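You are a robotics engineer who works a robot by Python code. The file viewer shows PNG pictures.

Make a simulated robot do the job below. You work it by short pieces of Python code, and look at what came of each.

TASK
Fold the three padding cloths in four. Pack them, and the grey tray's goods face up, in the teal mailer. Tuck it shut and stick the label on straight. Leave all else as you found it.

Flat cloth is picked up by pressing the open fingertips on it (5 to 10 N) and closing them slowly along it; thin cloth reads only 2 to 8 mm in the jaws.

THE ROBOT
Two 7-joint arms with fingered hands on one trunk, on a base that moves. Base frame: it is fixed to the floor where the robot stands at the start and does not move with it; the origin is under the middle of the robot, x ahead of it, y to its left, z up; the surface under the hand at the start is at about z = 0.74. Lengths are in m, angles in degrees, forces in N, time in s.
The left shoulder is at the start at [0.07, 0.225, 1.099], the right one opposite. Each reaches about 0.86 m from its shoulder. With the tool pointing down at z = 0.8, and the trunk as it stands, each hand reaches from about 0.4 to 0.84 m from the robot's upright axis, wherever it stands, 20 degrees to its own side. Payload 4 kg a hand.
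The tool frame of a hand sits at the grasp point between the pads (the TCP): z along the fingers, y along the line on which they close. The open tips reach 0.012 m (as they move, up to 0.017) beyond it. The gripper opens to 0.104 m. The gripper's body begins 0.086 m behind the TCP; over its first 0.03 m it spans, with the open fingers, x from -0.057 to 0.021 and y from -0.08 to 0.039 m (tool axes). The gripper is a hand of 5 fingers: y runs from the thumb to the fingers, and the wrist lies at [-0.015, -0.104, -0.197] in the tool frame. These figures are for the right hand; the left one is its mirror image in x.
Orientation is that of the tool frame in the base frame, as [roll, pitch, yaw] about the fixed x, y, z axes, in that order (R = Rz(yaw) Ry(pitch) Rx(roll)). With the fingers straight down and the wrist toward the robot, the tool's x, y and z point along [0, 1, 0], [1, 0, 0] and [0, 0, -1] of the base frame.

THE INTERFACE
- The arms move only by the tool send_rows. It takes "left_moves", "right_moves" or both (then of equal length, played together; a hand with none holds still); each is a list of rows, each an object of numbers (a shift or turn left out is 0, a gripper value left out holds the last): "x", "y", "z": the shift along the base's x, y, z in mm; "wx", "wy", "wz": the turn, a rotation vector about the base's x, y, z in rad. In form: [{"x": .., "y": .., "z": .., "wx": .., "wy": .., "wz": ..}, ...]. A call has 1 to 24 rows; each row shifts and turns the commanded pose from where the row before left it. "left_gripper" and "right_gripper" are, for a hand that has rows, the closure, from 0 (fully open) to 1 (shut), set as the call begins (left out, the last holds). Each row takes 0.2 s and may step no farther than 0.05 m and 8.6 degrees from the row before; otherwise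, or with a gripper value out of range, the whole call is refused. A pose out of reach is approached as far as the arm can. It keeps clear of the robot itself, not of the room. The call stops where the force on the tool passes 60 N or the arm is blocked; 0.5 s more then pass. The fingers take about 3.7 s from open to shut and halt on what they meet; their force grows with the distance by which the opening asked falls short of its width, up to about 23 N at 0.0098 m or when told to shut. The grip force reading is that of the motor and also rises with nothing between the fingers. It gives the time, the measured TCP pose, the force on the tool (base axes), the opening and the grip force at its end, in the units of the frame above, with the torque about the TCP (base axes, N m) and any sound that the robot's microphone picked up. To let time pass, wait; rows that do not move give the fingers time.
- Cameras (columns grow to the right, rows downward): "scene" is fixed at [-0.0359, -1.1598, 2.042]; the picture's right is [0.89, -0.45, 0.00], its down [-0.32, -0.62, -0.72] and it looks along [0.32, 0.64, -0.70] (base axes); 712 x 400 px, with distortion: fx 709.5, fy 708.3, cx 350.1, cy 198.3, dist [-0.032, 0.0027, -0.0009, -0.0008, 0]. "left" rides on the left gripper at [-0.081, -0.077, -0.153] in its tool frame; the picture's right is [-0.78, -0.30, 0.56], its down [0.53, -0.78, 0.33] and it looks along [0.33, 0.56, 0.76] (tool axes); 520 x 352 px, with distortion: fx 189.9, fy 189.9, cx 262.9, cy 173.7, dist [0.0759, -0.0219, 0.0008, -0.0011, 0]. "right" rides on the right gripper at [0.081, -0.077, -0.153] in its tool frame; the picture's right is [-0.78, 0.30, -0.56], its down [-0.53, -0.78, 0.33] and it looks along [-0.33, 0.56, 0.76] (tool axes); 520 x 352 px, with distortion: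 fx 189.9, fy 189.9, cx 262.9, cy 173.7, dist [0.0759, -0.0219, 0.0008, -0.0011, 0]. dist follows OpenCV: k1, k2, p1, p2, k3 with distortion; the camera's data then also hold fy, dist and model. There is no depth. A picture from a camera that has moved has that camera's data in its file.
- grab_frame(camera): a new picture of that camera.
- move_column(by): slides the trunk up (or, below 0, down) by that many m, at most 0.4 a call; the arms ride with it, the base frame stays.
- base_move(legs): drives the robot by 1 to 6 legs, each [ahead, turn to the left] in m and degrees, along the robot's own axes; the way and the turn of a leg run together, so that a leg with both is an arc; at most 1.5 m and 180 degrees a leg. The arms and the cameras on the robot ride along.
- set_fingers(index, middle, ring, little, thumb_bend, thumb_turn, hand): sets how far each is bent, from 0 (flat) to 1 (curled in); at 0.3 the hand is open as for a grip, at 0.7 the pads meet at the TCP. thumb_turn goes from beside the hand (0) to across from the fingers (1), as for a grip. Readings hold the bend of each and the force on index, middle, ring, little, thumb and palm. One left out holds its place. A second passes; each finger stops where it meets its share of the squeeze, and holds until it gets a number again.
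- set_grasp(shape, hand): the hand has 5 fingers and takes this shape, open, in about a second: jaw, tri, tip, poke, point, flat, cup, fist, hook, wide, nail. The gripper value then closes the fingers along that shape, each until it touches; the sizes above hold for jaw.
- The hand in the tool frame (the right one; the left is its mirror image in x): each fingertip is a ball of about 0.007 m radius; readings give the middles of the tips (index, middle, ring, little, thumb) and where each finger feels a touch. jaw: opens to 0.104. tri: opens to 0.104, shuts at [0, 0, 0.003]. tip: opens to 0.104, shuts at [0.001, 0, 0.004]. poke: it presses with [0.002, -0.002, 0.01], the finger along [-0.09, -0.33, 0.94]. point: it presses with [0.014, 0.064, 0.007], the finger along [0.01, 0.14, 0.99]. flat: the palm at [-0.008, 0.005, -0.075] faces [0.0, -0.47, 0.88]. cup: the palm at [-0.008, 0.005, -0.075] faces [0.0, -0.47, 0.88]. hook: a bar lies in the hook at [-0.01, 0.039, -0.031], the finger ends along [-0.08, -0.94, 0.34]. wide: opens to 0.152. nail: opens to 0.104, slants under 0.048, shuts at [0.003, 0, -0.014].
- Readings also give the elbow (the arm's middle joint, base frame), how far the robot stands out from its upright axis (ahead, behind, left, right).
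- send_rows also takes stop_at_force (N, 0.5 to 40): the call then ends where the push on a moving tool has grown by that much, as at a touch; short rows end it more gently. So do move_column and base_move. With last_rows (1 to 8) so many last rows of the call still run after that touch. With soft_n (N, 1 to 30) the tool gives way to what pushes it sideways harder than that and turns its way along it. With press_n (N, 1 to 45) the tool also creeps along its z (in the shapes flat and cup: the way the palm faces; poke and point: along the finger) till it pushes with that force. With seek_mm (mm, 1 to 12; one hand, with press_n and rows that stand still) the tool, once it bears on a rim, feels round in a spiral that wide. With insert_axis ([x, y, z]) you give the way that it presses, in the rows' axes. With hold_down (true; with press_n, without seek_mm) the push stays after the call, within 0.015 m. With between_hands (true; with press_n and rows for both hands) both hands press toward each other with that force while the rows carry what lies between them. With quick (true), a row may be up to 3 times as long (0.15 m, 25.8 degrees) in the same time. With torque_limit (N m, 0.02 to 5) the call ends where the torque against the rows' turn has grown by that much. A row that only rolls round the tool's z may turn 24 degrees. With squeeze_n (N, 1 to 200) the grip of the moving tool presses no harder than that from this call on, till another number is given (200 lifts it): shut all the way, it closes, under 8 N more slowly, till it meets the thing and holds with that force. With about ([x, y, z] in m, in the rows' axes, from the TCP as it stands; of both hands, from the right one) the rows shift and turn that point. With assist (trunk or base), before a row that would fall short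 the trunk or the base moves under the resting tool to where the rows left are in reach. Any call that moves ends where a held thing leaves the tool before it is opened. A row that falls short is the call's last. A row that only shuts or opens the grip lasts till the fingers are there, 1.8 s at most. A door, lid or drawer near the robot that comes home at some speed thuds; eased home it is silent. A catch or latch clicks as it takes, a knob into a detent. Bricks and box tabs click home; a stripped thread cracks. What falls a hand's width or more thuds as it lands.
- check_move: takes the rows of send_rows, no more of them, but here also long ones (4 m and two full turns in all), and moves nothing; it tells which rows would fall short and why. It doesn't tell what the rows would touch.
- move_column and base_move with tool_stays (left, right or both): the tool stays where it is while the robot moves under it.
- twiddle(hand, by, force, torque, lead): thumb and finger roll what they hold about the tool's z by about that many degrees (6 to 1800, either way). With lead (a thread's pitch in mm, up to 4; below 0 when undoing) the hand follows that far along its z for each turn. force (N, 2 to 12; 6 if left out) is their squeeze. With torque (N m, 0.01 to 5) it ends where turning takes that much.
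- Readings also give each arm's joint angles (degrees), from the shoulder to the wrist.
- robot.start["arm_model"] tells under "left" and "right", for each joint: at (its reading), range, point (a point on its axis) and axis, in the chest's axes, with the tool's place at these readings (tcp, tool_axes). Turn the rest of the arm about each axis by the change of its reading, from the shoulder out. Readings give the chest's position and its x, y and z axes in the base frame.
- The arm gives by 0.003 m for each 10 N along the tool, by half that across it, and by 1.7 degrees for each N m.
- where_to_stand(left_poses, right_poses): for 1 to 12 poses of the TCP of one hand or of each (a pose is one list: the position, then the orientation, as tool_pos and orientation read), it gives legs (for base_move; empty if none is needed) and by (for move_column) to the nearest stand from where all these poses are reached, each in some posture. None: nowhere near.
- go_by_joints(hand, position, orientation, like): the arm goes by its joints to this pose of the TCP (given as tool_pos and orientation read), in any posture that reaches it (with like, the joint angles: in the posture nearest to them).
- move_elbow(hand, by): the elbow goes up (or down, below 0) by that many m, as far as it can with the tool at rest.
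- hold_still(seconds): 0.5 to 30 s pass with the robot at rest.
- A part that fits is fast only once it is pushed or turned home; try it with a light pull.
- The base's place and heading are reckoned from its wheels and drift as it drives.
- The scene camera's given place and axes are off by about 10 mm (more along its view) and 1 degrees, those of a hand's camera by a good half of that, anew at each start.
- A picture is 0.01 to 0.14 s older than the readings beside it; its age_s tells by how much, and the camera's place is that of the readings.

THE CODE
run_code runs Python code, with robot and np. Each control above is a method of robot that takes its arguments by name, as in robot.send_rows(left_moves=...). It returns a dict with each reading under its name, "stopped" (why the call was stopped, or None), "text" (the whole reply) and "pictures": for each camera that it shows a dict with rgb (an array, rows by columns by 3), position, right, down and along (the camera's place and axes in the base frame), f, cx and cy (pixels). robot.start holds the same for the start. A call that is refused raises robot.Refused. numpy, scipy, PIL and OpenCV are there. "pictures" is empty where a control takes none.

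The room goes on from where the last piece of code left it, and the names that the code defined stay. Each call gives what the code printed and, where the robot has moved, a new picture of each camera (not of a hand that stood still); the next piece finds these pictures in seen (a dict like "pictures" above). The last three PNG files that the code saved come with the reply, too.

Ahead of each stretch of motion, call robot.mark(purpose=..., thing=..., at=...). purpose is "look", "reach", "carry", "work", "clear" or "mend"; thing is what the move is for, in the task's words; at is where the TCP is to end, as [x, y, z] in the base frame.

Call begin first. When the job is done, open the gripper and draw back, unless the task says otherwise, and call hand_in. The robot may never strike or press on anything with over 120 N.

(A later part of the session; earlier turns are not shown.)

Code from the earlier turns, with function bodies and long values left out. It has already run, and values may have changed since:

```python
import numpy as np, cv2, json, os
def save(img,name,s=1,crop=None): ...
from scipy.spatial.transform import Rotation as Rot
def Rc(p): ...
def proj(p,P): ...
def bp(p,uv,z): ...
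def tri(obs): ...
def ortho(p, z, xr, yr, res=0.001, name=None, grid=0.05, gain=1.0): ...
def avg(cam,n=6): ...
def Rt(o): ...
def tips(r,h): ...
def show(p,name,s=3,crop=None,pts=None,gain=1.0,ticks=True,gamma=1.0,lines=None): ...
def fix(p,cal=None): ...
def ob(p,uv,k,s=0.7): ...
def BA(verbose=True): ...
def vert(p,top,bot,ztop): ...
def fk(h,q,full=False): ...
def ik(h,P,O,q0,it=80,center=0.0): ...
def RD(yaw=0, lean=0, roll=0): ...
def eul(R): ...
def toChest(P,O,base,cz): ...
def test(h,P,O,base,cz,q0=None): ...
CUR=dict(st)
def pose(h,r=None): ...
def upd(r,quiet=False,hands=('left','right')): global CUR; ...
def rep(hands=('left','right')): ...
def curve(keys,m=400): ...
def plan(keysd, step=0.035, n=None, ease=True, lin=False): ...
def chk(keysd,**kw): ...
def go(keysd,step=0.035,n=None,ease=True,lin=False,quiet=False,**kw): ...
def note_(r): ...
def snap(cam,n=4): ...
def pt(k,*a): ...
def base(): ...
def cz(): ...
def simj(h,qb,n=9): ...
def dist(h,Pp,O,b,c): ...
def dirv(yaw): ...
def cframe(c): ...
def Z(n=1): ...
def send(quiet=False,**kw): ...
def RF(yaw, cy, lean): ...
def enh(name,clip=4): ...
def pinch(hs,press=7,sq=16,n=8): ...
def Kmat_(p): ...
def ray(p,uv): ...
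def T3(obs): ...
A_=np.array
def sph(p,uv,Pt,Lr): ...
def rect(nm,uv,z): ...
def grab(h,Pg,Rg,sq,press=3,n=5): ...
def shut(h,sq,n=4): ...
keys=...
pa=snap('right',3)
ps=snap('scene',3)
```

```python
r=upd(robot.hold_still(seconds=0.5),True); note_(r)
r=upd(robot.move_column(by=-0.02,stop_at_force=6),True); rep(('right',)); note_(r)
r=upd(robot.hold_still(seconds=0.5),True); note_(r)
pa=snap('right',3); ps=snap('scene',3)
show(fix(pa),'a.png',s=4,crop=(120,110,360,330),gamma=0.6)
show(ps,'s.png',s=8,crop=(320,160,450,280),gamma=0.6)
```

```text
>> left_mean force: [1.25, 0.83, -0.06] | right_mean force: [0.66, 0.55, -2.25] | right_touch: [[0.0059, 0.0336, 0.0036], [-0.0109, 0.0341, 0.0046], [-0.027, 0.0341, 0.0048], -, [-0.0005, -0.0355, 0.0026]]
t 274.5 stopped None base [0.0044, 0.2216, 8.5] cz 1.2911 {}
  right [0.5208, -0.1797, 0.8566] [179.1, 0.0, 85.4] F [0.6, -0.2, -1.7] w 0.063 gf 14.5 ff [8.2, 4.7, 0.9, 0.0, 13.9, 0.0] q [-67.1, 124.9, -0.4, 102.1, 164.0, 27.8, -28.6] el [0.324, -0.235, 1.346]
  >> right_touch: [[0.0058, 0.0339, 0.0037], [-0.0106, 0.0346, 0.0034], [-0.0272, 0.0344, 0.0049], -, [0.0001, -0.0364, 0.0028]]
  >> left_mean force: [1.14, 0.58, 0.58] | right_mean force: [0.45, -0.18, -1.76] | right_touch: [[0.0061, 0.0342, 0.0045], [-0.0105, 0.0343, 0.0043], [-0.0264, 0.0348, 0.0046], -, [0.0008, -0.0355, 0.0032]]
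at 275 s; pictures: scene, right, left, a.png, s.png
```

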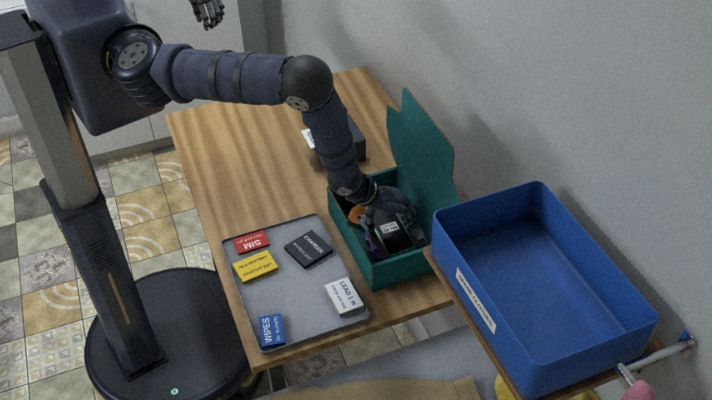

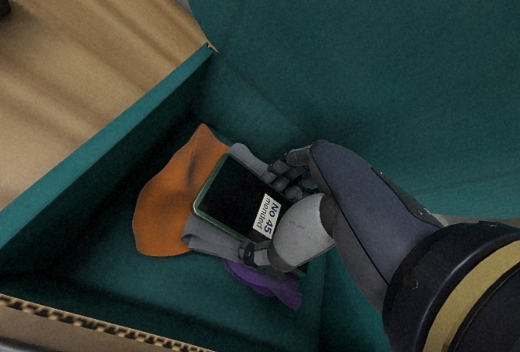

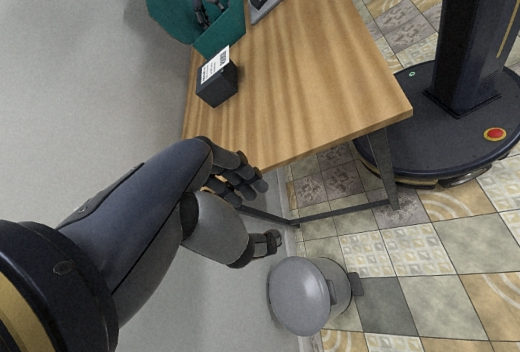

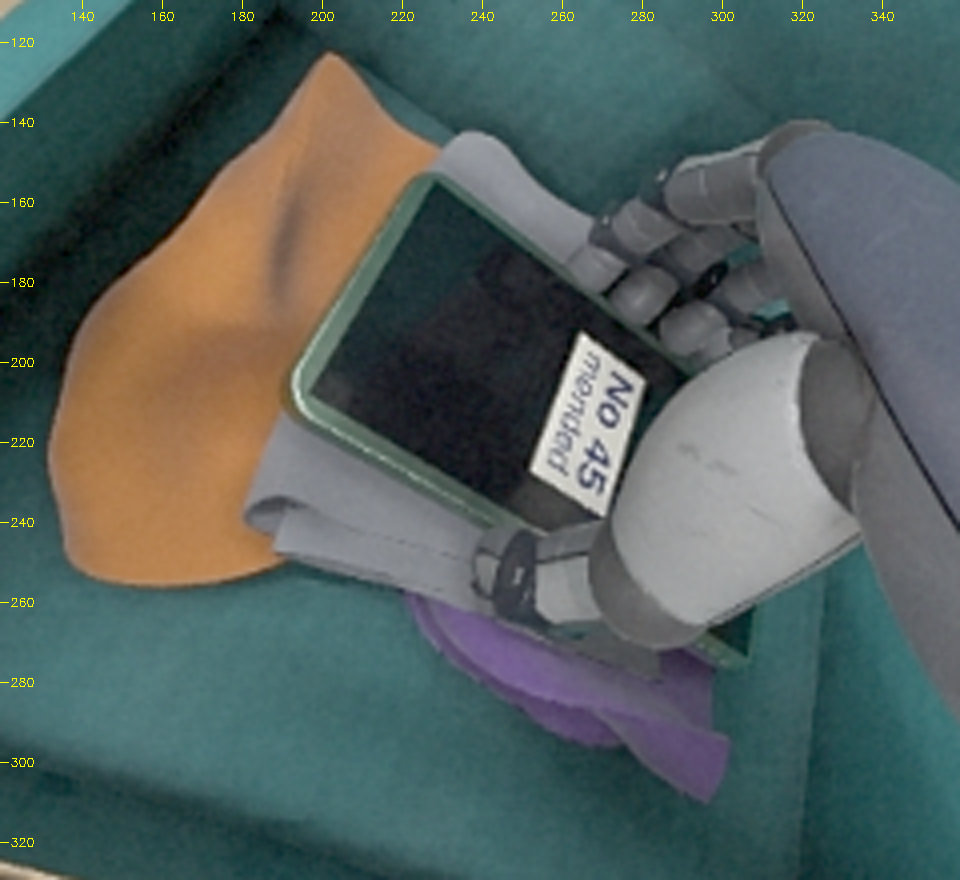

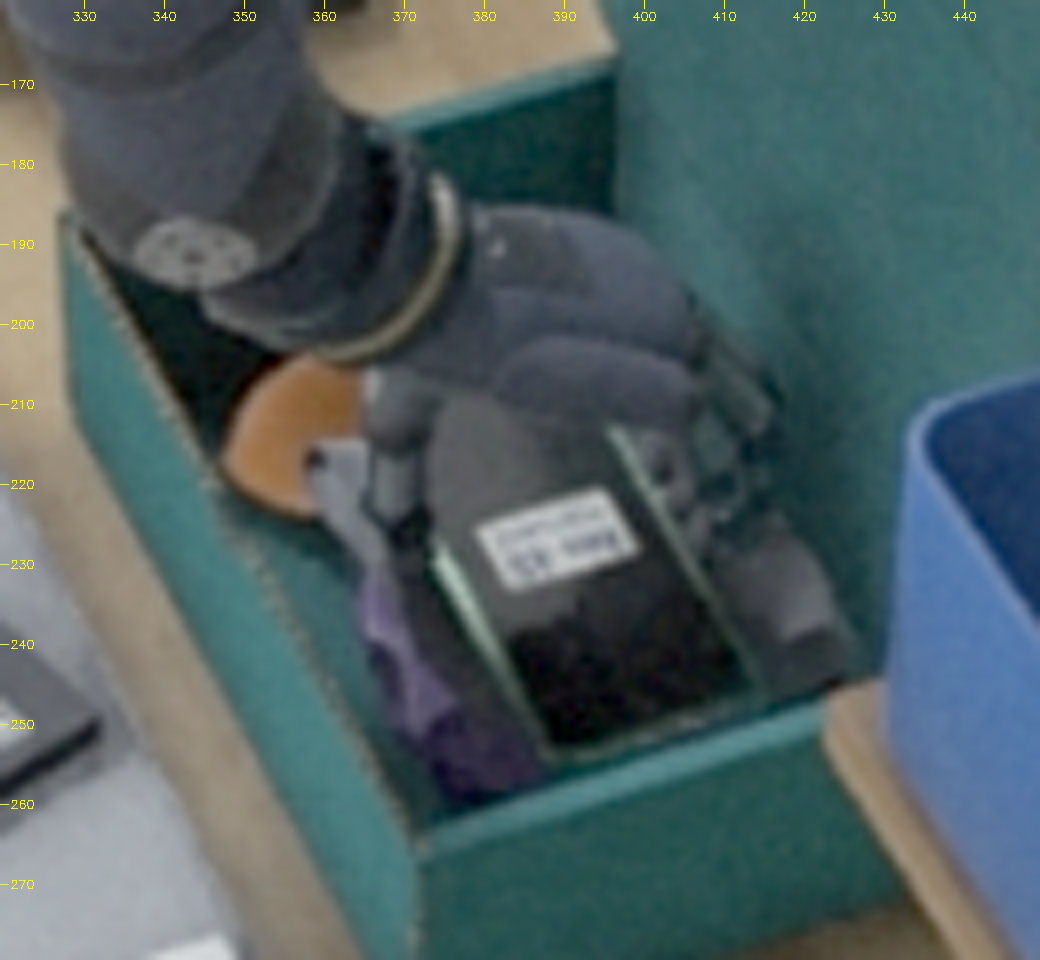

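```python
r=upd(robot.move_column(by=-0.008,stop_at_force=6),True); rep(('right',)); note_(r)
r=upd(robot.hold_still(seconds=0.5),True); note_(r)
```

```text
t 276.2 stopped None base [0.0044, 0.2216, 8.5] cz 1.2806 {}
  right [0.5206, -0.1798, 0.8504] [178.9, 0.0, 85.4] F [0.4, 0.6, 1.1] w 0.063 gf 13.8 ff [8.2, 4.6, 1.3, 0.0, 13.7, 0.0] q [-66.0, 124.6, -0.8, 102.6, 164.6, 27.7, -29.6] el [0.322, -0.237, 1.338]
  >> right_touch: [[0.0062, 0.0339, 0.0041], [-0.0112, 0.0339, 0.0041], [-0.0279, 0.0342, 0.0056], -, [-0.0002, -0.0356, 0.0034]]
  >> left_mean force: [0.05, 1.23, -0.57] | right_mean force: [0.36, 0.55, 1.46] | right_touch: [[0.0059, 0.0339, 0.0037], [-0.0117, 0.034, 0.0027], [-0.0268, 0.0343, 0.0039], -, [-0.0003, -0.0362, 0.0026]]
at 277 s; pictures: scene, right, left
```

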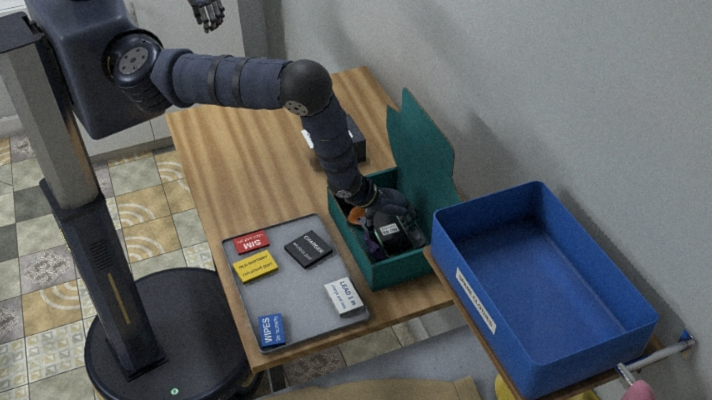

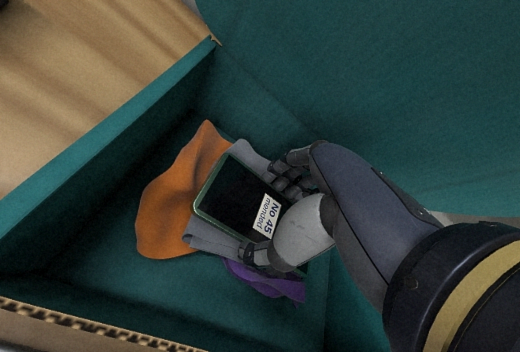

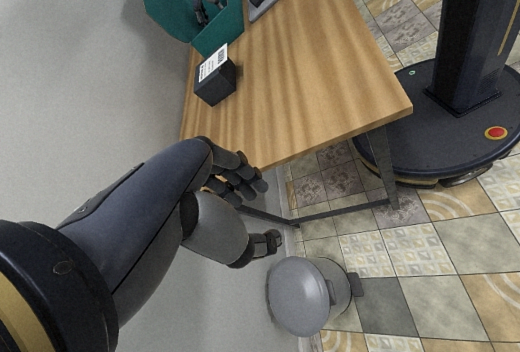

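```python
P0,R0=pose('right')
robot.mark(purpose="clear",thing="phone (grey tray's goods)",at=[0.505,-0.18,0.96])
send(True,right_moves=Z(3),right_gripper=0.26)
keys={'right':[(P0+[0,0,0.05],RD(-4.5,-1)),(A_([0.505,-0.18,0.96]),RD(2,0))]}
chk(keys,step=0.03)
r=go(keys,step=0.03)
pa=snap('right',4); ps=snap('scene',4)
show(fix(pa),'a.png',s=4,crop=(120,110,360,330),gamma=0.6)
show(ps,'s.png',s=8,crop=(320,160,450,280),gamma=0.6)
```

```text
5 rows: every row is in reach
right fingertips at the last pose, as now bent (base frame): [[0.551, -0.172, 0.956], [0.551, -0.189, 0.956], [0.552, -0.206, 0.959], [0.553, -0.22, 0.974], [0.458, -0.182, 0.957]]
t 279.5 stopped None base [0.0044, 0.2216, 8.5] cz 1.2809 {}
  right [0.5051, -0.1801, 0.9595] [179.8, 0.0, 91.9] F [0.1, 0.5, -0.9] w 0.079 gf 0.0 ff [0.0, 0.0, 0.0, 0.1, 0.0, 0.0] q [-36.6, 132.3, -23.4, 114.5, 152.1, 18.5, -18.7] el [0.283, -0.22, 1.444]
  >> right joints allow a turn about the tool's z of: [10.0, -190.0]
at 279 s; pictures: scene, right, a.png, s.png
```

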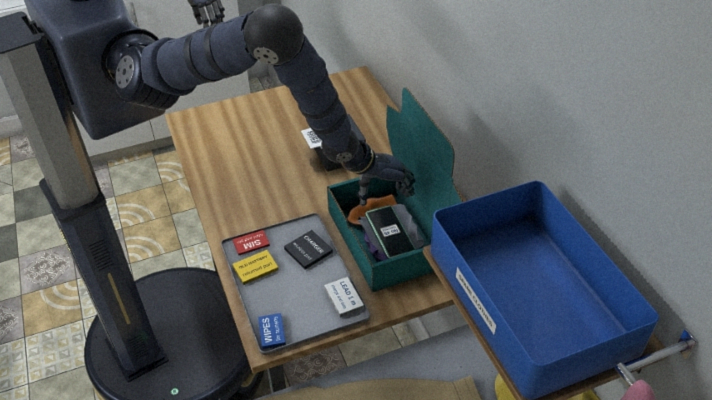

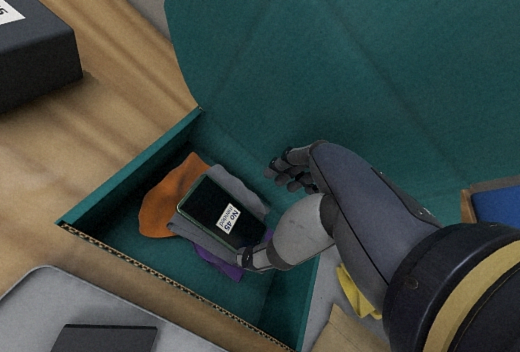

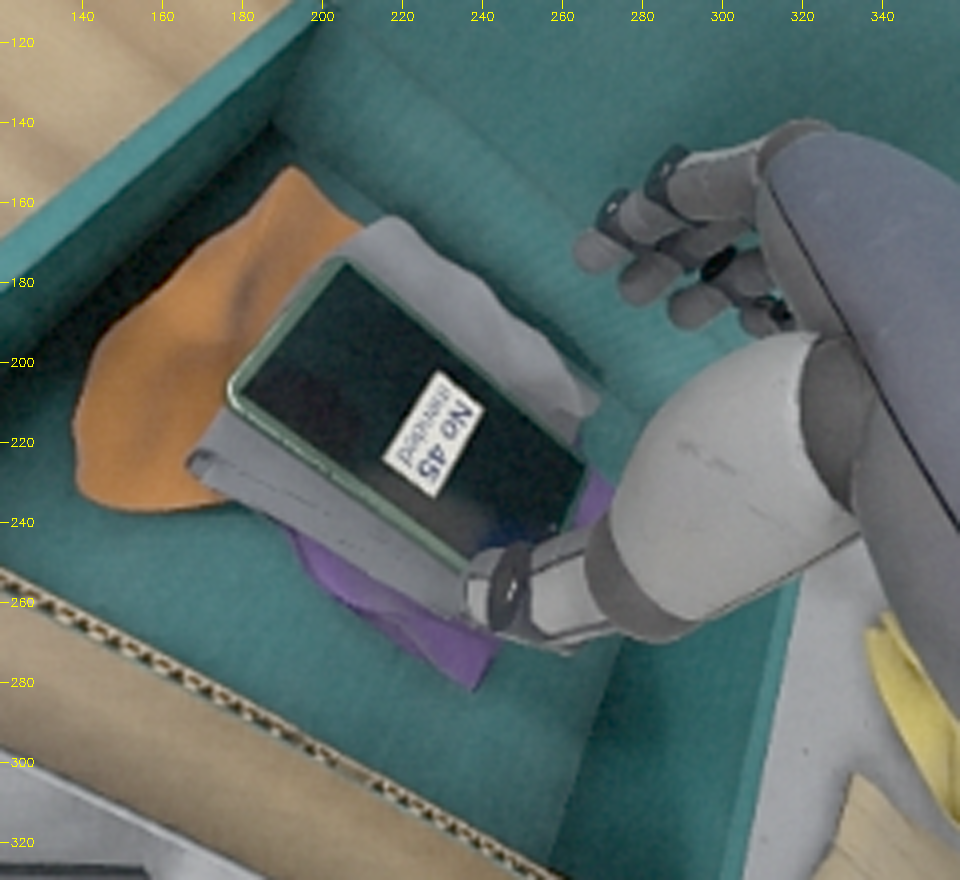

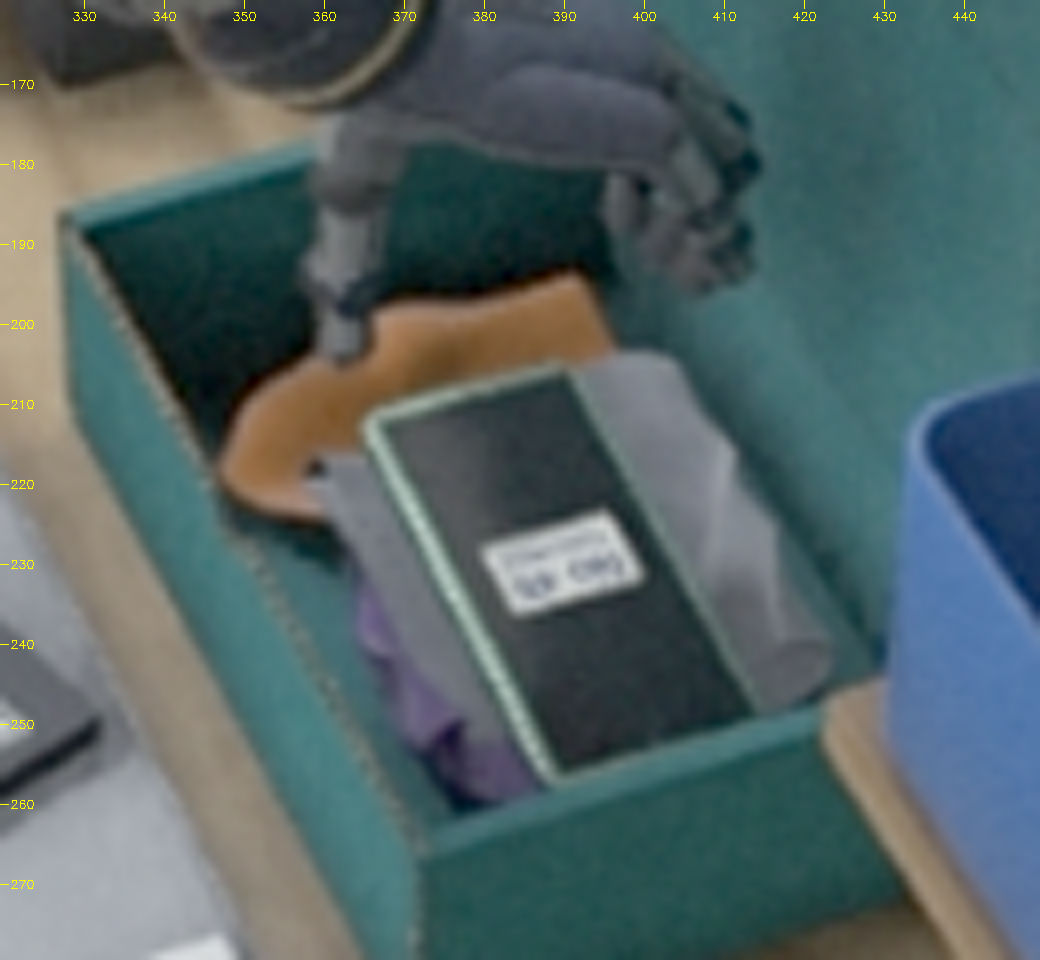

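```python
for nm,o in dict(t1=[(pa,(229,202)),(ps,(395.5,523.3-300))],t2=[(pa,(240.5,212)),(ps,(400,232))],t3=[(pa,(227.5,233.5)),(ps,(384,236.7))],t4=[(pa,(215,224)),(ps,(379.5,227.8))],s1=[(pa,(206,175)),(ps,(390,206))],s2=[(pa,(180,207)),(ps,(367.5,212.5))],s3=[(pa,(265.5,226)),(ps,(413.5,249))]).items():
    print(nm,T3(o))
b_=base(); c_=cz()
def posture(h,Pp,O,q0):
    p_,o_=toChest(Pp,O,b_,c_); q,e,el=ik(h,p_,o_,q0,80,0.0); 
    Rb=Rot.from_euler('z',b_[2],degrees=True).as_matrix()
    return q,e,(Rb@el+[b_[0],b_[1],c_])
for q0 in ([10,45,-30,100,90,-60,-60],[0,30,-10,100,80,-70,-70],[30,65,-55,100,100,-60,-70]):
    q,e,el=posture('right',(0.333,-0.145,0.90),RD(103),q0); print(q.round(),e.round(4),el.round(2))
q,e,el=posture('right',(0.333,-0.145,0.90),RD(103),[10,45,-30,100,90,-60,-60])
simj('right',q)
keys={'right':[(A_([0.42,-0.165,0.96]),RD(50)),(A_([0.34,-0.147,0.91]),RD(98)),(A_([0.333,-0.145,0.868]),RD(103))]}
chk(keys,step=0.04)
```

```text
t1 (array([ 0.543 , -0.1781,  0.8446]), [0.0, 0.0])
t2 (array([ 0.5407, -0.204 ,  0.8408]), [0.0001, 0.0001])
t3 (array([ 0.5015, -0.1996,  0.8402]), [0.0003, 0.0003])
t4 (array([ 0.5029, -0.1744,  0.8455]), [0.0001, 0.0001])
s1 (array([ 0.5574, -0.1256,  0.849 ]), [0.0005, 0.0005])
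s2 (array([ 0.499 , -0.1209,  0.8494]), [0.0002, 0.0002])
s3 (array([ 0.5455, -0.2594,  0.8352]), [0.0006, 0.0006])
[ -18.  105.  -33.  108.  146.  -45. -123.] 0.0 [ 0.19 -0.3   1.34]
[-36.  58.  26. 108.  98. -87. -95.] 0.0 [ 0.07 -0.28  1.13]
[  12.   98.  -56.  108.  134.  -51. -113.] 0.0 [ 0.16 -0.32  1.31]
[ 0.507 -0.176  0.96 ] [180.   0.  92.] [ 0.29 -0.22  1.44]
[ 0.481 -0.183  0.947] [-175.    3.  102.] [ 0.27 -0.23  1.44]
[ 0.455 -0.187  0.936] [-170.    4.  114.] [ 0.26 -0.24  1.43]
[ 0.431 -0.188  0.926] [-166.    3.  126.] [ 0.25 -0.26  1.42]
[ 0.407 -0.186  0.918] [-165.    1.  139.] [ 0.23 -0.27  1.4 ]
[ 0.386 -0.18   0.912] [-166.   -2.  152.] [ 0.22 -0.28  1.39]
[ 0.367 -0.171  0.906] [-169.   -3.  166.] [ 0.21 -0.29  1.38]
[ 0.349 -0.16   0.902] [-174.   -3.  180.] [ 0.2  -0.3   1.36]
[ 0.333 -0.145  0.9  ] [ 180.    0. -167.] [ 0.19 -0.3   1.34]
15 rows: every row is in reach
right fingertips at the last pose, as now bent (base frame): [[0.316, -0.102, 0.865], [0.333, -0.098, 0.865], [0.35, -0.094, 0.868], [0.363, -0.09, 0.883], [0.344, -0.191, 0.865]]
at 279 s; pictures: scene
```

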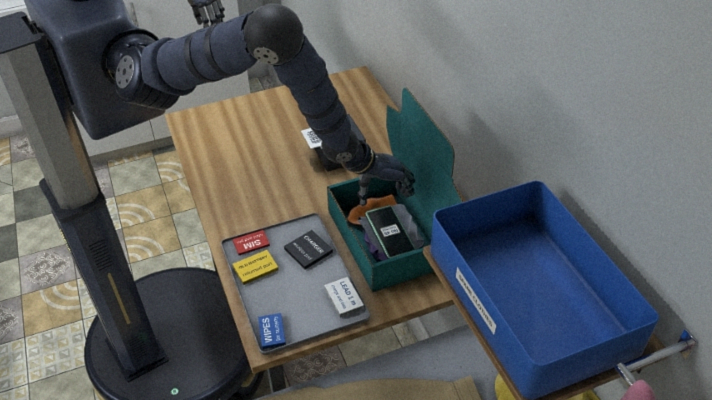

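```python
Cch=A_([0.333,-0.1453]); yw=103
tx=dirv(yw+90)[:2]
Pg=np.r_[Cch+0.004*tx,0.8385]; print(Pg)
keys={'right':[(A_([0.42,-0.165,0.965]),RD(50)),(A_([0.34,-0.147,0.915]),RD(98)),(np.r_[Pg[:2],0.865],RD(yw,-1)),(Pg,RD(yw,-1))]}
chk(keys,step=0.04)
robot.mark(purpose="reach",thing="charger (grey tray's goods)",at=[float(Pg[0]),float(Pg[1]),0.836])
r=go(keys,step=0.04,right_gripper=0.12)
pa=snap('right',2)
show(fix(pa),'a.png',s=4,crop=(150,110,380,330),gamma=0.7)
```

```text
[ 0.32910252 -0.1461998   0.8385    ]
16 rows: every row is in reach
right fingertips at the last pose, as now bent (base frame): [[0.313, -0.103, 0.836], [0.329, -0.099, 0.836], [0.346, -0.095, 0.839], [0.359, -0.091, 0.854], [0.34, -0.192, 0.835]]
t 283.1 stopped None base [0.0044, 0.2216, 8.5] cz 1.2809 {}
  right [0.3289, -0.1457, 0.8387] [178.7, -0.1, -166.9] F [0.3, 0.7, -0.3] w 0.0928 gf 0.0 ff [0.0, 0.0, 0.0, 0.1, 0.0, 0.0] q [27.7, 89.0, -75.4, 100.1, 131.3, -49.3, -116.9] el [0.169, -0.318, 1.261]
  >> right joints allow a turn about the tool's z of: [40.0, -130.0]
at 283 s; pictures: scene, right, a.png
```

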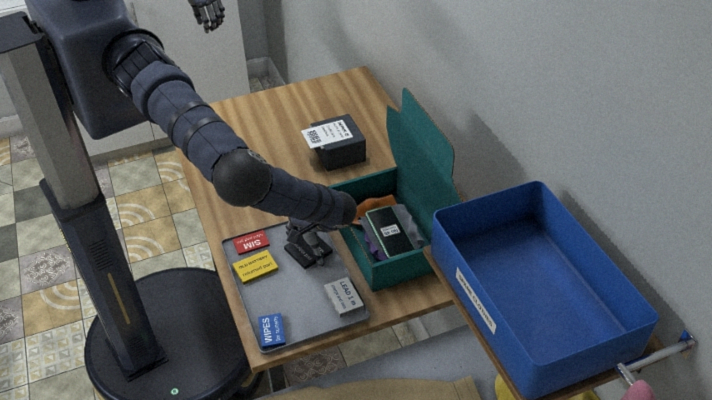

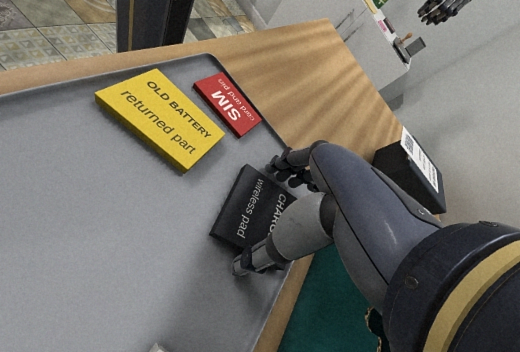

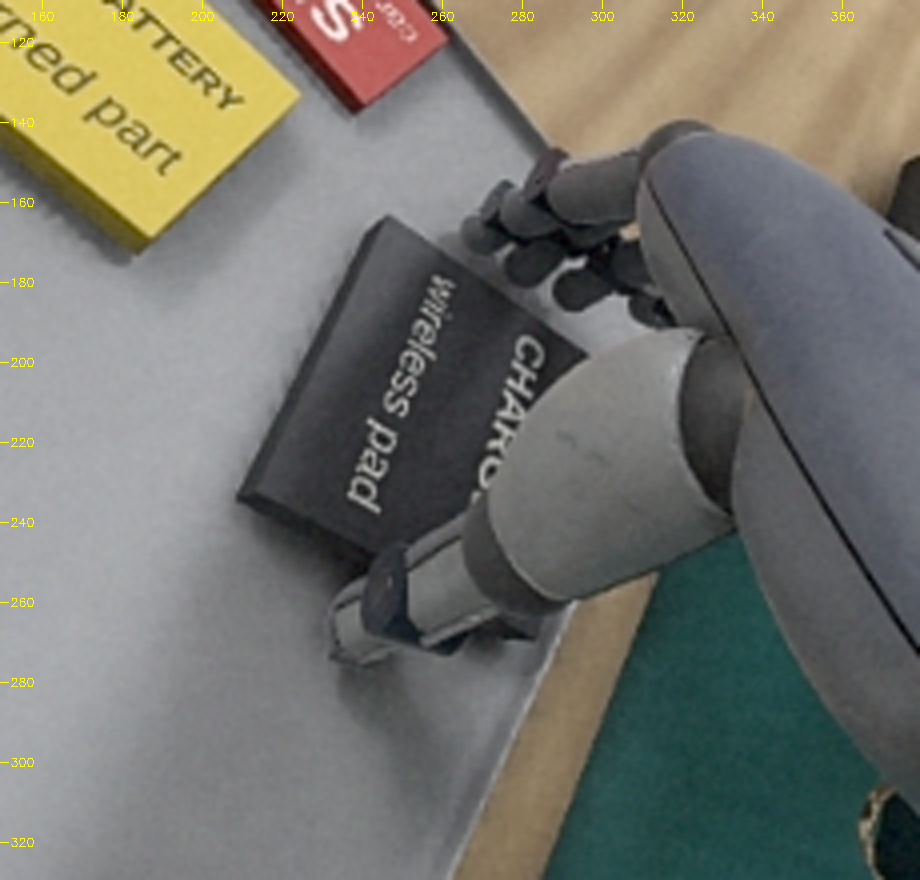

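```python
send(True,right_moves=[dict(z=-2.3)])
r=shut('right',10,n=3)
P0,R0=pose('right')
Pt=A_([0.521,-0.154,0.858])
keys={'right':[(P0+[0,0,0.02],RD(103,-1)),(P0+[0.012,0,0.075],RD(101,-1)),(A_([0.42,-0.15,0.945]),RD(93,-3)),(A_([0.505,-0.154,0.935]),RD(86.5,-6)),(Pt+[0,0,0.03],RD(85.5,-7)),(Pt+[0,0,0.006],RD(85.5,-7))]}
chk(keys,step=0.028)
if CUR['right_width']>0.06:
    robot.mark(purpose="carry",thing="charger (grey tray's goods)",at=[float(v) for v in Pt])
    r=go(keys,step=0.028)
    pa=snap('right',3); ps=snap('scene',3)
    show(fix(pa),'a.png',s=4,crop=(130,110,380,340),gamma=0.6)
    show(ps,'s.png',s=8,crop=(320,160,450,280),gamma=0.6)
```

```text
t 285.2 stopped None base [0.0044, 0.2216, 8.5] cz 1.2809 {}
  right [0.329, -0.146, 0.8368] [178.8, 0.0, -167.0] F [0.5, 0.4, -0.3] w 0.0771 gf 10.4 ff [4.9, 2.0, 1.4, 0.0, 8.4, 0.1] q [27.6, 88.9, -75.4, 99.9, 131.2, -49.0, -116.9] el [0.169, -0.317, 1.26]
  >> left_mean force: [0.8, -0.12, -1.02] | right_mean force: [0.49, 0.55, -0.42] | right_touch: [[0.0067, 0.0382, 0.0038], [-0.0104, 0.0376, 0.0039], [-0.0279, 0.038, 0.0], -, [-0.0001, -0.0407, 0.0038]] | right joints allow a turn about the tool's z of: [40.0, -130.0]
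[[0.0062, 0.043, 0.0039], [-0.0108, 0.0444, 0.0041], [-0.0285, 0.0425, 0.0009], [-0.0406, 0.037, -0.0106], [0.0009, -0.0468, 0.0039]]
13 rows: every row is in reach
right fingertips at the last pose, as now bent (base frame): [[0.518, -0.11, 0.865], [0.535, -0.111, 0.865], [0.552, -0.114, 0.869], [0.564, -0.122, 0.879], [0.516, -0.2, 0.854]]
t 288.2 stopped None base [0.0044, 0.2216, 8.5] cz 1.2809 {}
  right [0.5211, -0.1538, 0.8636] [173.0, -0.1, 175.7] F [1.0, 0.9, -1.3] w 0.0758 gf 9.7 ff [4.7, 2.3, 1.2, 0.1, 8.2, 0.0] q [37.3, 67.1, -57.6, 64.9, 128.0, -68.9, -102.2] el [0.243, -0.274, 1.173]
  >> right_touch: [[0.0065, 0.0379, 0.0035], [-0.0107, 0.0381, 0.0033], [-0.0266, 0.0376, 0.0007], -, [0.0008, -0.0404, 0.0034]] | right joints allow a turn about the tool's z of: [50.0, -90.0]
at 288 s; pictures: scene, right, a.png, s.png
```

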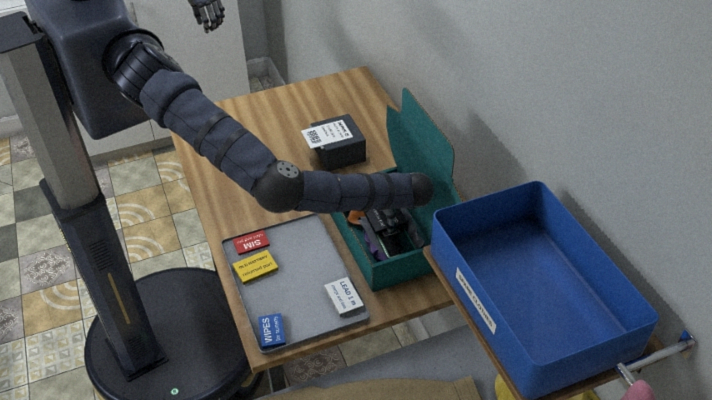

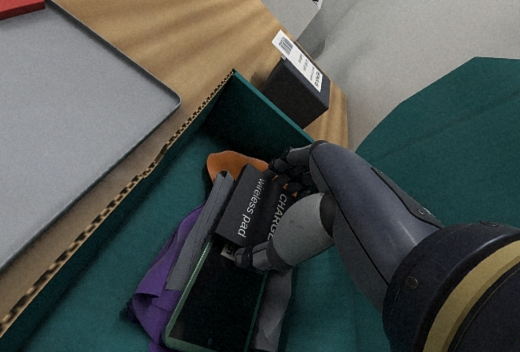

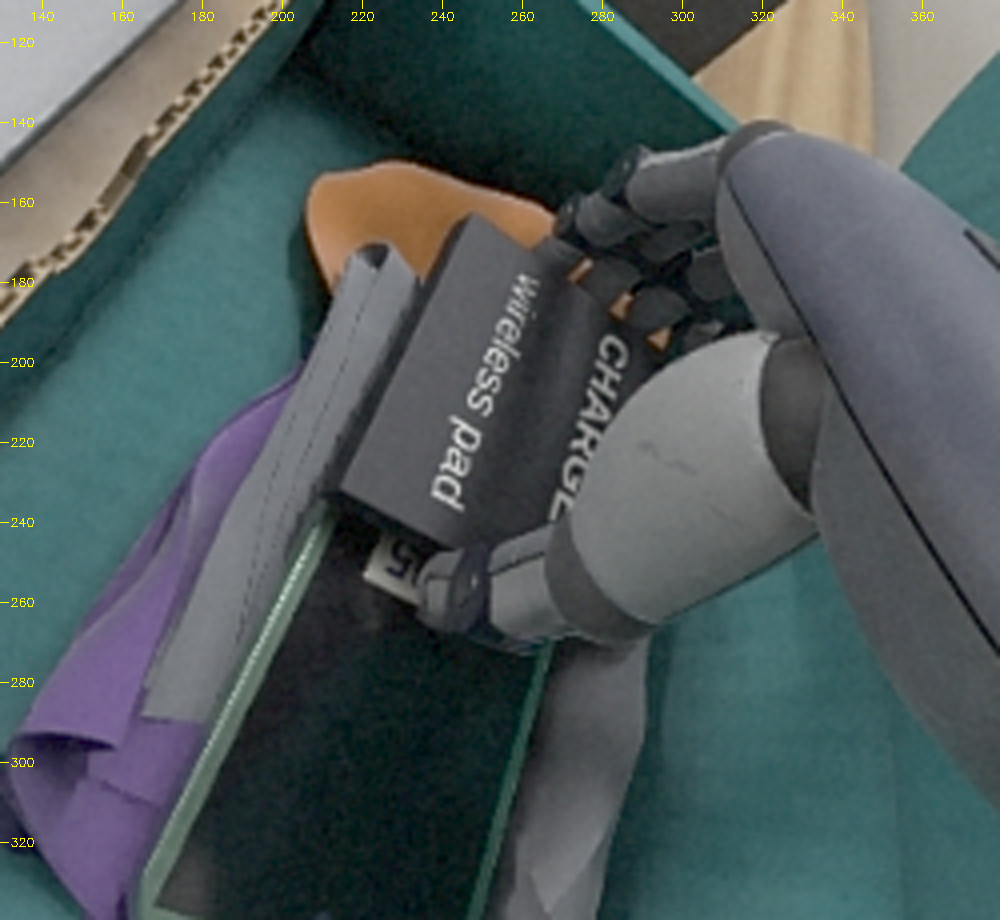

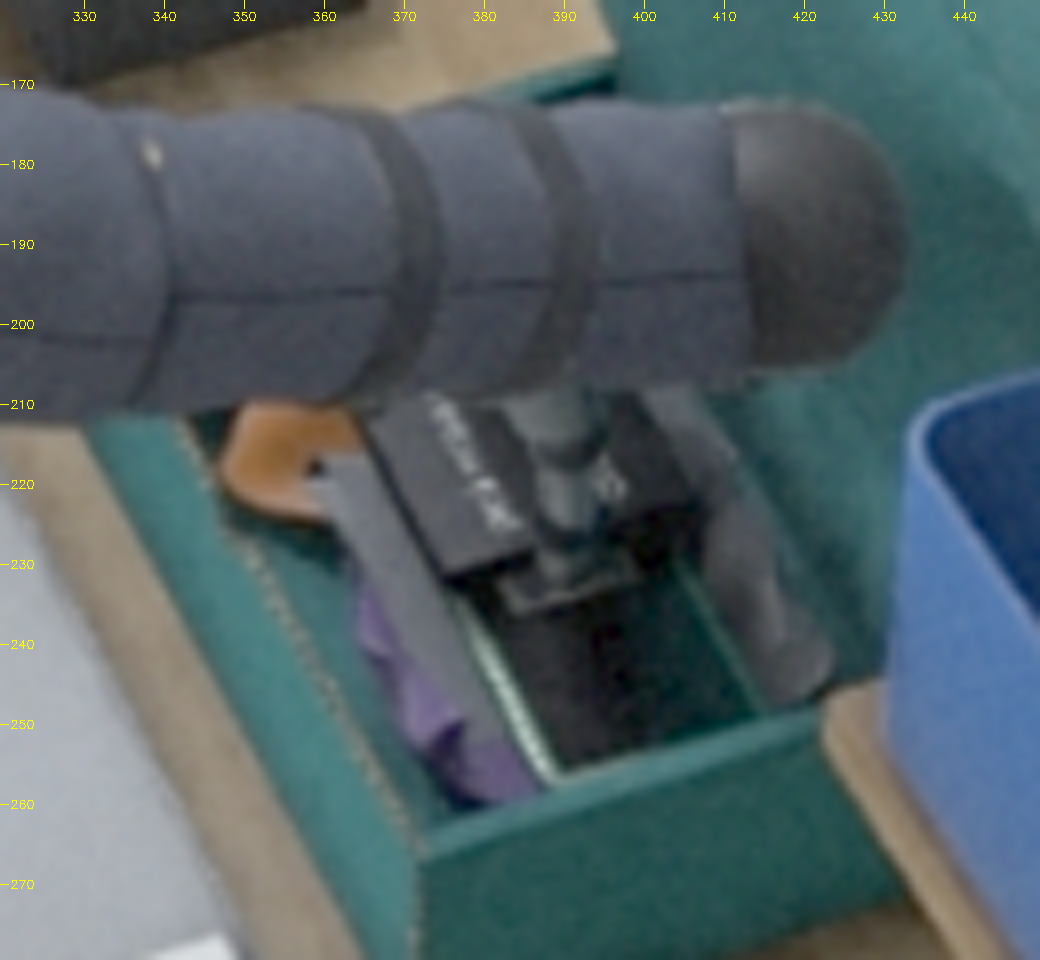

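```python
r=send(right_moves=[dict(z=-4),dict(z=-3),dict(z=-1)])
P0,R0=pose('right')
robot.mark(purpose="clear",thing="charger (grey tray's goods)",at=[0.50,-0.153,0.945])
send(True,right_moves=Z(3),right_gripper=0.17)
r=go({'right':[(P0+[0,0,0.04],RD(85.5,-7)),(A_([0.50,-0.153,0.945]),RD(86,-4))]},step=0.03)
pa=snap('right',3); ps=snap('scene',3)
show(fix(pa),'a.png',s=4,crop=(130,130,340,350),gamma=0.6)
Cb=A_([0.2072,-0.1385]); yw=93
Pg=np.r_[Cb+0.004*dirv(yw+90)[:2],0.8385]
keys={'right':[(A_([0.36,-0.147,0.95]),RD(89,-2)),(A_([0.225,-0.14,0.905]),RD(92.5,-1)),(np.r_[Pg[:2],0.862],RD(yw,-1))]}
chk(keys,step=0.04)
robot.mark(purpose="reach",thing="old battery (grey tray's goods)",at=[float(Pg[0]),float(Pg[1]),0.836])
r=go(keys,step=0.04,right_gripper=0.345)
pb=snap('right',3); ps2=snap('scene',4)
TP=tips(CUR,'right'); print(np.round(TP,4))
show(fix(pb),'b.png',s=5,crop=(150,110,350,300),gamma=0.7,pts=[np.r_[t[:2],0.832] for t in TP])
show(ps2,'s.png',s=8,crop=(320,160,450,280),gamma=0.6)
```

```text
t 289.1 stopped None base [0.0044, 0.2216, 8.5] cz 1.281 {}
  right [0.5209, -0.1536, 0.8574] [173.3, 0.0, 175.7] F [1.6, 1.2, 2.4] w 0.0762 gf 9.9 ff [4.6, 2.2, 1.2, 0.1, 10.2, 0.0] q [36.9, 66.5, -57.6, 64.1, 127.7, -68.6, -102.8] el [0.244, -0.273, 1.17]
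  >> right_touch: [[0.0054, 0.0381, 0.0037], [-0.0115, 0.0379, 0.0039], [-0.0269, 0.0382, 0.0005], -, [0.0012, -0.044, 0.0051]] | right joints allow a turn about the tool's z of: [50.0, -90.0]
t 292.0 stopped None base [0.0044, 0.2216, 8.5] cz 1.2809 {}
  right [0.5002, -0.1532, 0.9441] [175.9, 0.1, 176.0] F [0.4, 0.5, -1.2] w 0.0874 gf 0.0 ff [0.1, 0.1, 0.0, 0.0, 0.0, 0.0] q [38.4, 78.6, -54.6, 81.9, 126.4, -68.6, -91.2] el [0.21, -0.302, 1.224]
  >> right joints allow a turn about the tool's z of: [50.0, -110.0]
10 rows: every row is in reach
right fingertips at the last pose, as now bent (base frame): [[0.194, -0.088, 0.859], [0.212, -0.088, 0.859], [0.228, -0.088, 0.863], [0.243, -0.088, 0.878], [0.206, -0.19, 0.858]]
t 294.4 stopped None base [0.0044, 0.2216, 8.5] cz 1.2796 {}
  right [0.2034, -0.1384, 0.8616] [178.9, 0.1, -177.2] F [1.4, 1.2, -0.9] w 0.0694 gf 0.3 ff [0.1, 0.0, 0.0, 0.0, 0.0, 0.0] q [31.7, 105.7, -99.4, 119.7, 145.5, -29.1, -132.5] el [0.113, -0.319, 1.338]
  >> right joints allow a turn about the tool's z of: [70.0, -160.0]
[[ 0.195  -0.0982  0.8586]
 [ 0.2117 -0.097   0.858 ]
 [ 0.2286 -0.0937  0.8629]
 [ 0.2427 -0.0953  0.8741]
 [ 0.2067 -0.1802  0.858 ]]
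at 294 s; pictures: scene, right, a.png, b.png, s.png
```

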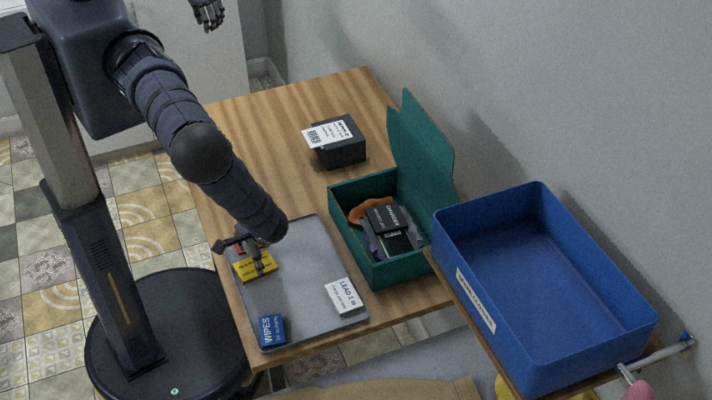

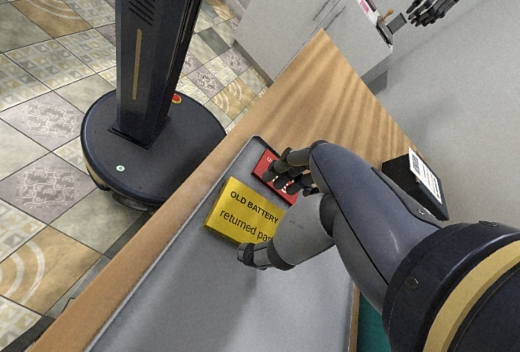

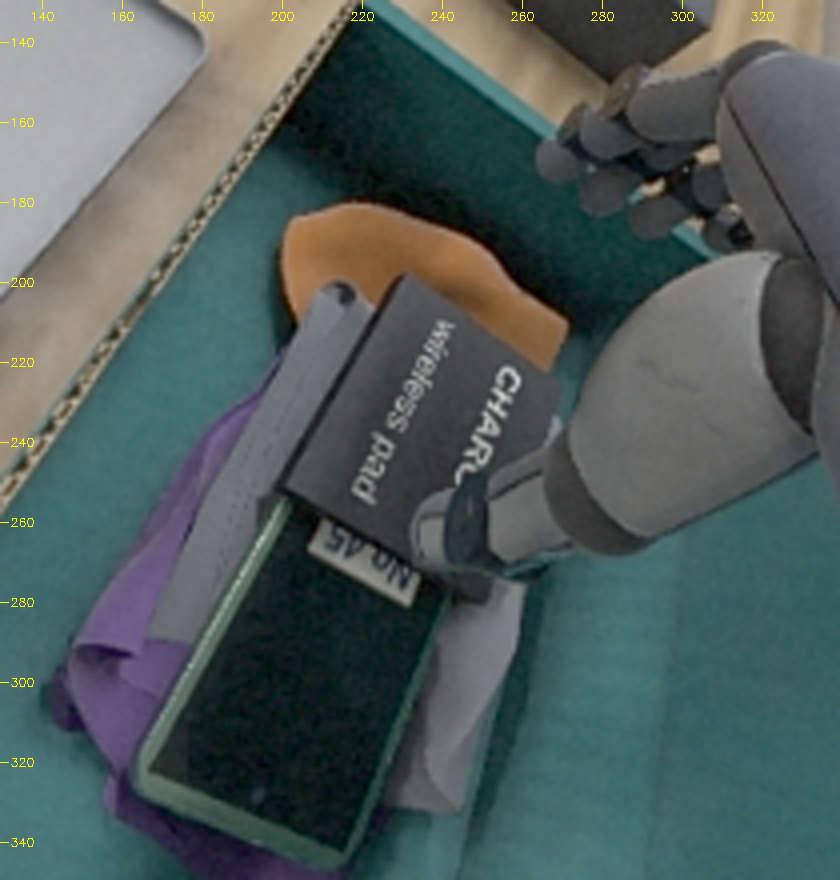

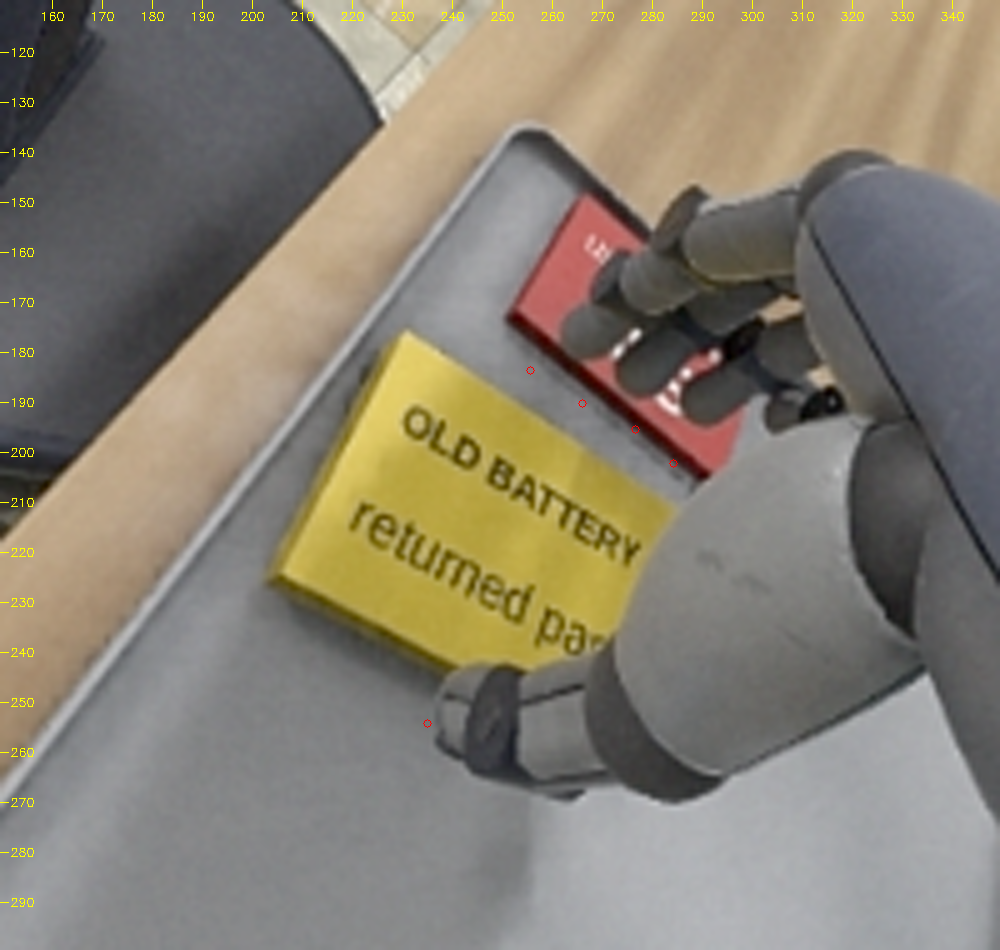

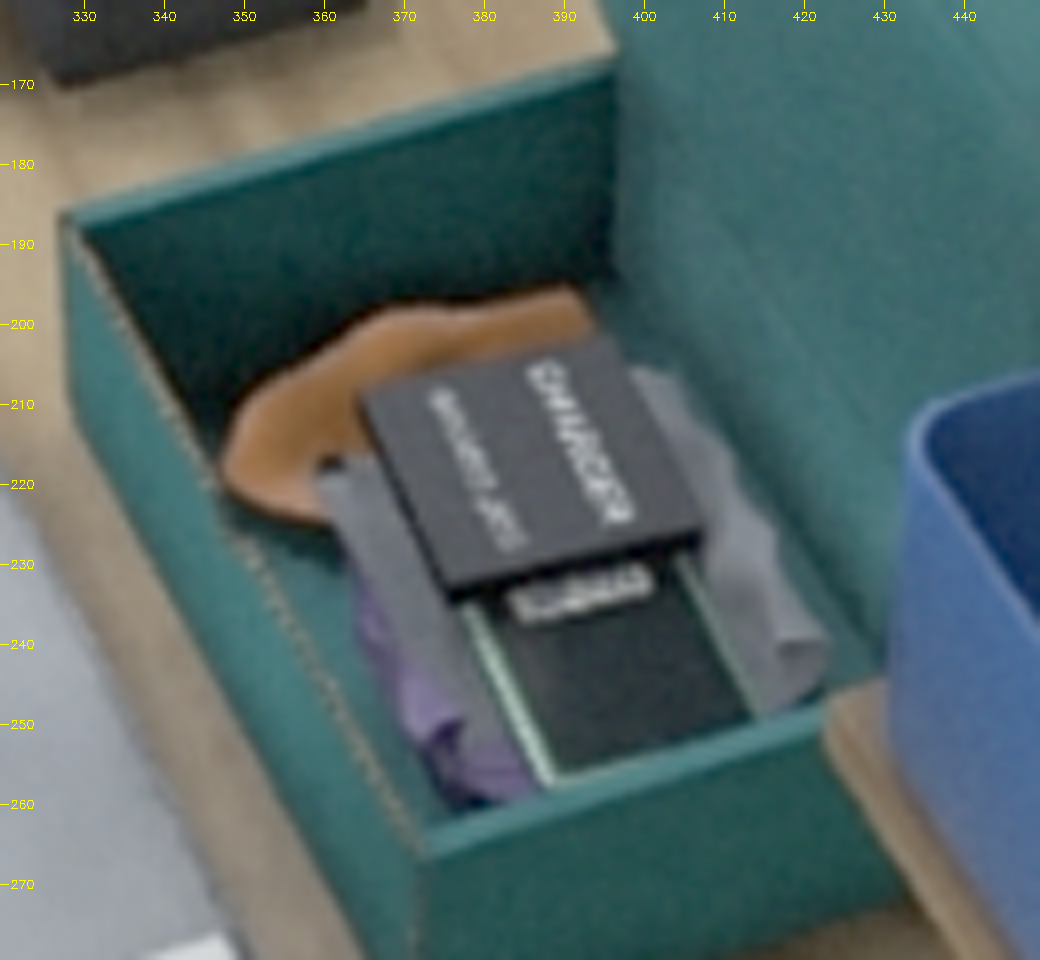

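```python
print(T3([(pa,(203,250)),(ps2,(375.5,232.5))]),T3([(pa,(231,197.5)),(ps2,(364,208.5))]),T3([(pa,(167,322)),(ps2,(390,258))]))
r=go({'right':[(A_([0.2034,-0.1412,0.848]),RD(93,-1)),(A_([0.2034,-0.1412,0.8364]),RD(93,-1))]},step=0.012)
r=shut('right',10,n=3)
P0,R0=pose('right')
Pt=A_([0.514,-0.241,0.8475])
keys={'right':[(P0+[0,0,0.02],RD(93,-1)),(P0+[0.02,-0.008,0.07],RD(92,-1)),(A_([0.385,-0.20,0.945]),RD(89,-2)),(A_([0.498,-0.237,0.935]),RD(86,-3)),(Pt+[0,0,0.035],RD(85.5,-5)),(Pt+[0,0,0.008],RD(85.5,-5))]}
chk(keys,step=0.03)
if CUR['right_width']>0.05:
    robot.mark(purpose="carry",thing="old battery (grey tray's goods)",at=[float(v) for v in Pt])
    r=go(keys,step=0.03)
    pa=snap('right',3); ps=snap('scene',3)
    show(fix(pa),'a.png',s=4,crop=(130,110,380,340),gamma=0.6)
    show(ps,'s.png',s=8,crop=(320,160,450,280),gamma=0.6)
```

```text
(array([ 0.4854, -0.1877,  0.8508]), [0.0001, 0.0001]) (array([ 0.4938, -0.1127,  0.8578]), [0.0003, 0.0003]) (array([ 0.4845, -0.2576,  0.8334]), [0.0008, 0.0008])
t 295.7 stopped None base [0.0044, 0.2216, 8.5] cz 1.2796 {}
  right [0.2033, -0.1415, 0.8374] [179.3, -0.2, -176.7] F [1.2, 1.1, -0.4] w 0.0694 gf 0.0 ff [0.1, 0.1, 0.1, 0.0, 0.0, 0.1] q [32.1, 101.6, -101.5, 116.1, 146.3, -27.8, -134.3] el [0.124, -0.322, 1.318]
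  >> right joints allow a turn about the tool's z of: [50.0, -170.0]
t 297.3 stopped None base [0.0044, 0.2216, 8.5] cz 1.2796 {}
  right [0.2035, -0.1417, 0.8371] [179.3, -0.2, -176.7] F [1.2, 1.1, -0.4] w 0.0538 gf 9.6 ff [4.9, 3.3, 1.3, 0.0, 9.7, 0.1] q [32.1, 101.6, -101.5, 116.0, 146.3, -27.7, -134.4] el [0.124, -0.322, 1.317]
  >> left_mean force: [0.37, 2.04, 0.64] | right_mean force: [1.22, 1.12, -0.39] | right_touch: [[0.0064, 0.028, 0.0039], [-0.0119, 0.0274, 0.004], [-0.027, 0.0271, 0.0012], -, [0.0001, -0.0315, 0.0033]] | right joints allow a turn about the tool's z of: [50.0, -170.0]
[[0.006, 0.0336, 0.0041], [-0.0103, 0.0335, 0.0041], [-0.0275, 0.033, 0.0007], [-0.0425, 0.0292, -0.0115], [0.0004, -0.037, 0.0037]]
16 rows: every row is in reach
right fingertips at the last pose, as now bent (base frame): [[0.511, -0.207, 0.855], [0.527, -0.209, 0.855], [0.544, -0.21, 0.858], [0.558, -0.217, 0.87], [0.511, -0.277, 0.849]]
t 301.1 stopped None base [0.0044, 0.2216, 8.5] cz 1.2809 {}
  right [0.5143, -0.2405, 0.8549] [174.8, 0.1, 175.3] F [1.1, 0.3, -0.8] w 0.0538 gf 10.2 ff [4.9, 3.4, 1.2, 0.0, 9.8, 0.0] q [39.9, 65.5, -58.8, 46.6, 129.2, -78.9, -114.3] el [0.252, -0.269, 1.171]
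  >> right_touch: [[0.0063, 0.0284, 0.0044], [-0.0115, 0.0275, 0.0048], [-0.0275, 0.027, 0.0009], -, [0.0006, -0.0321, 0.0031]] | right joints allow a turn about the tool's z of: [60.0, -70.0]
at 301 s; pictures: scene, right, a.png, s.png
```

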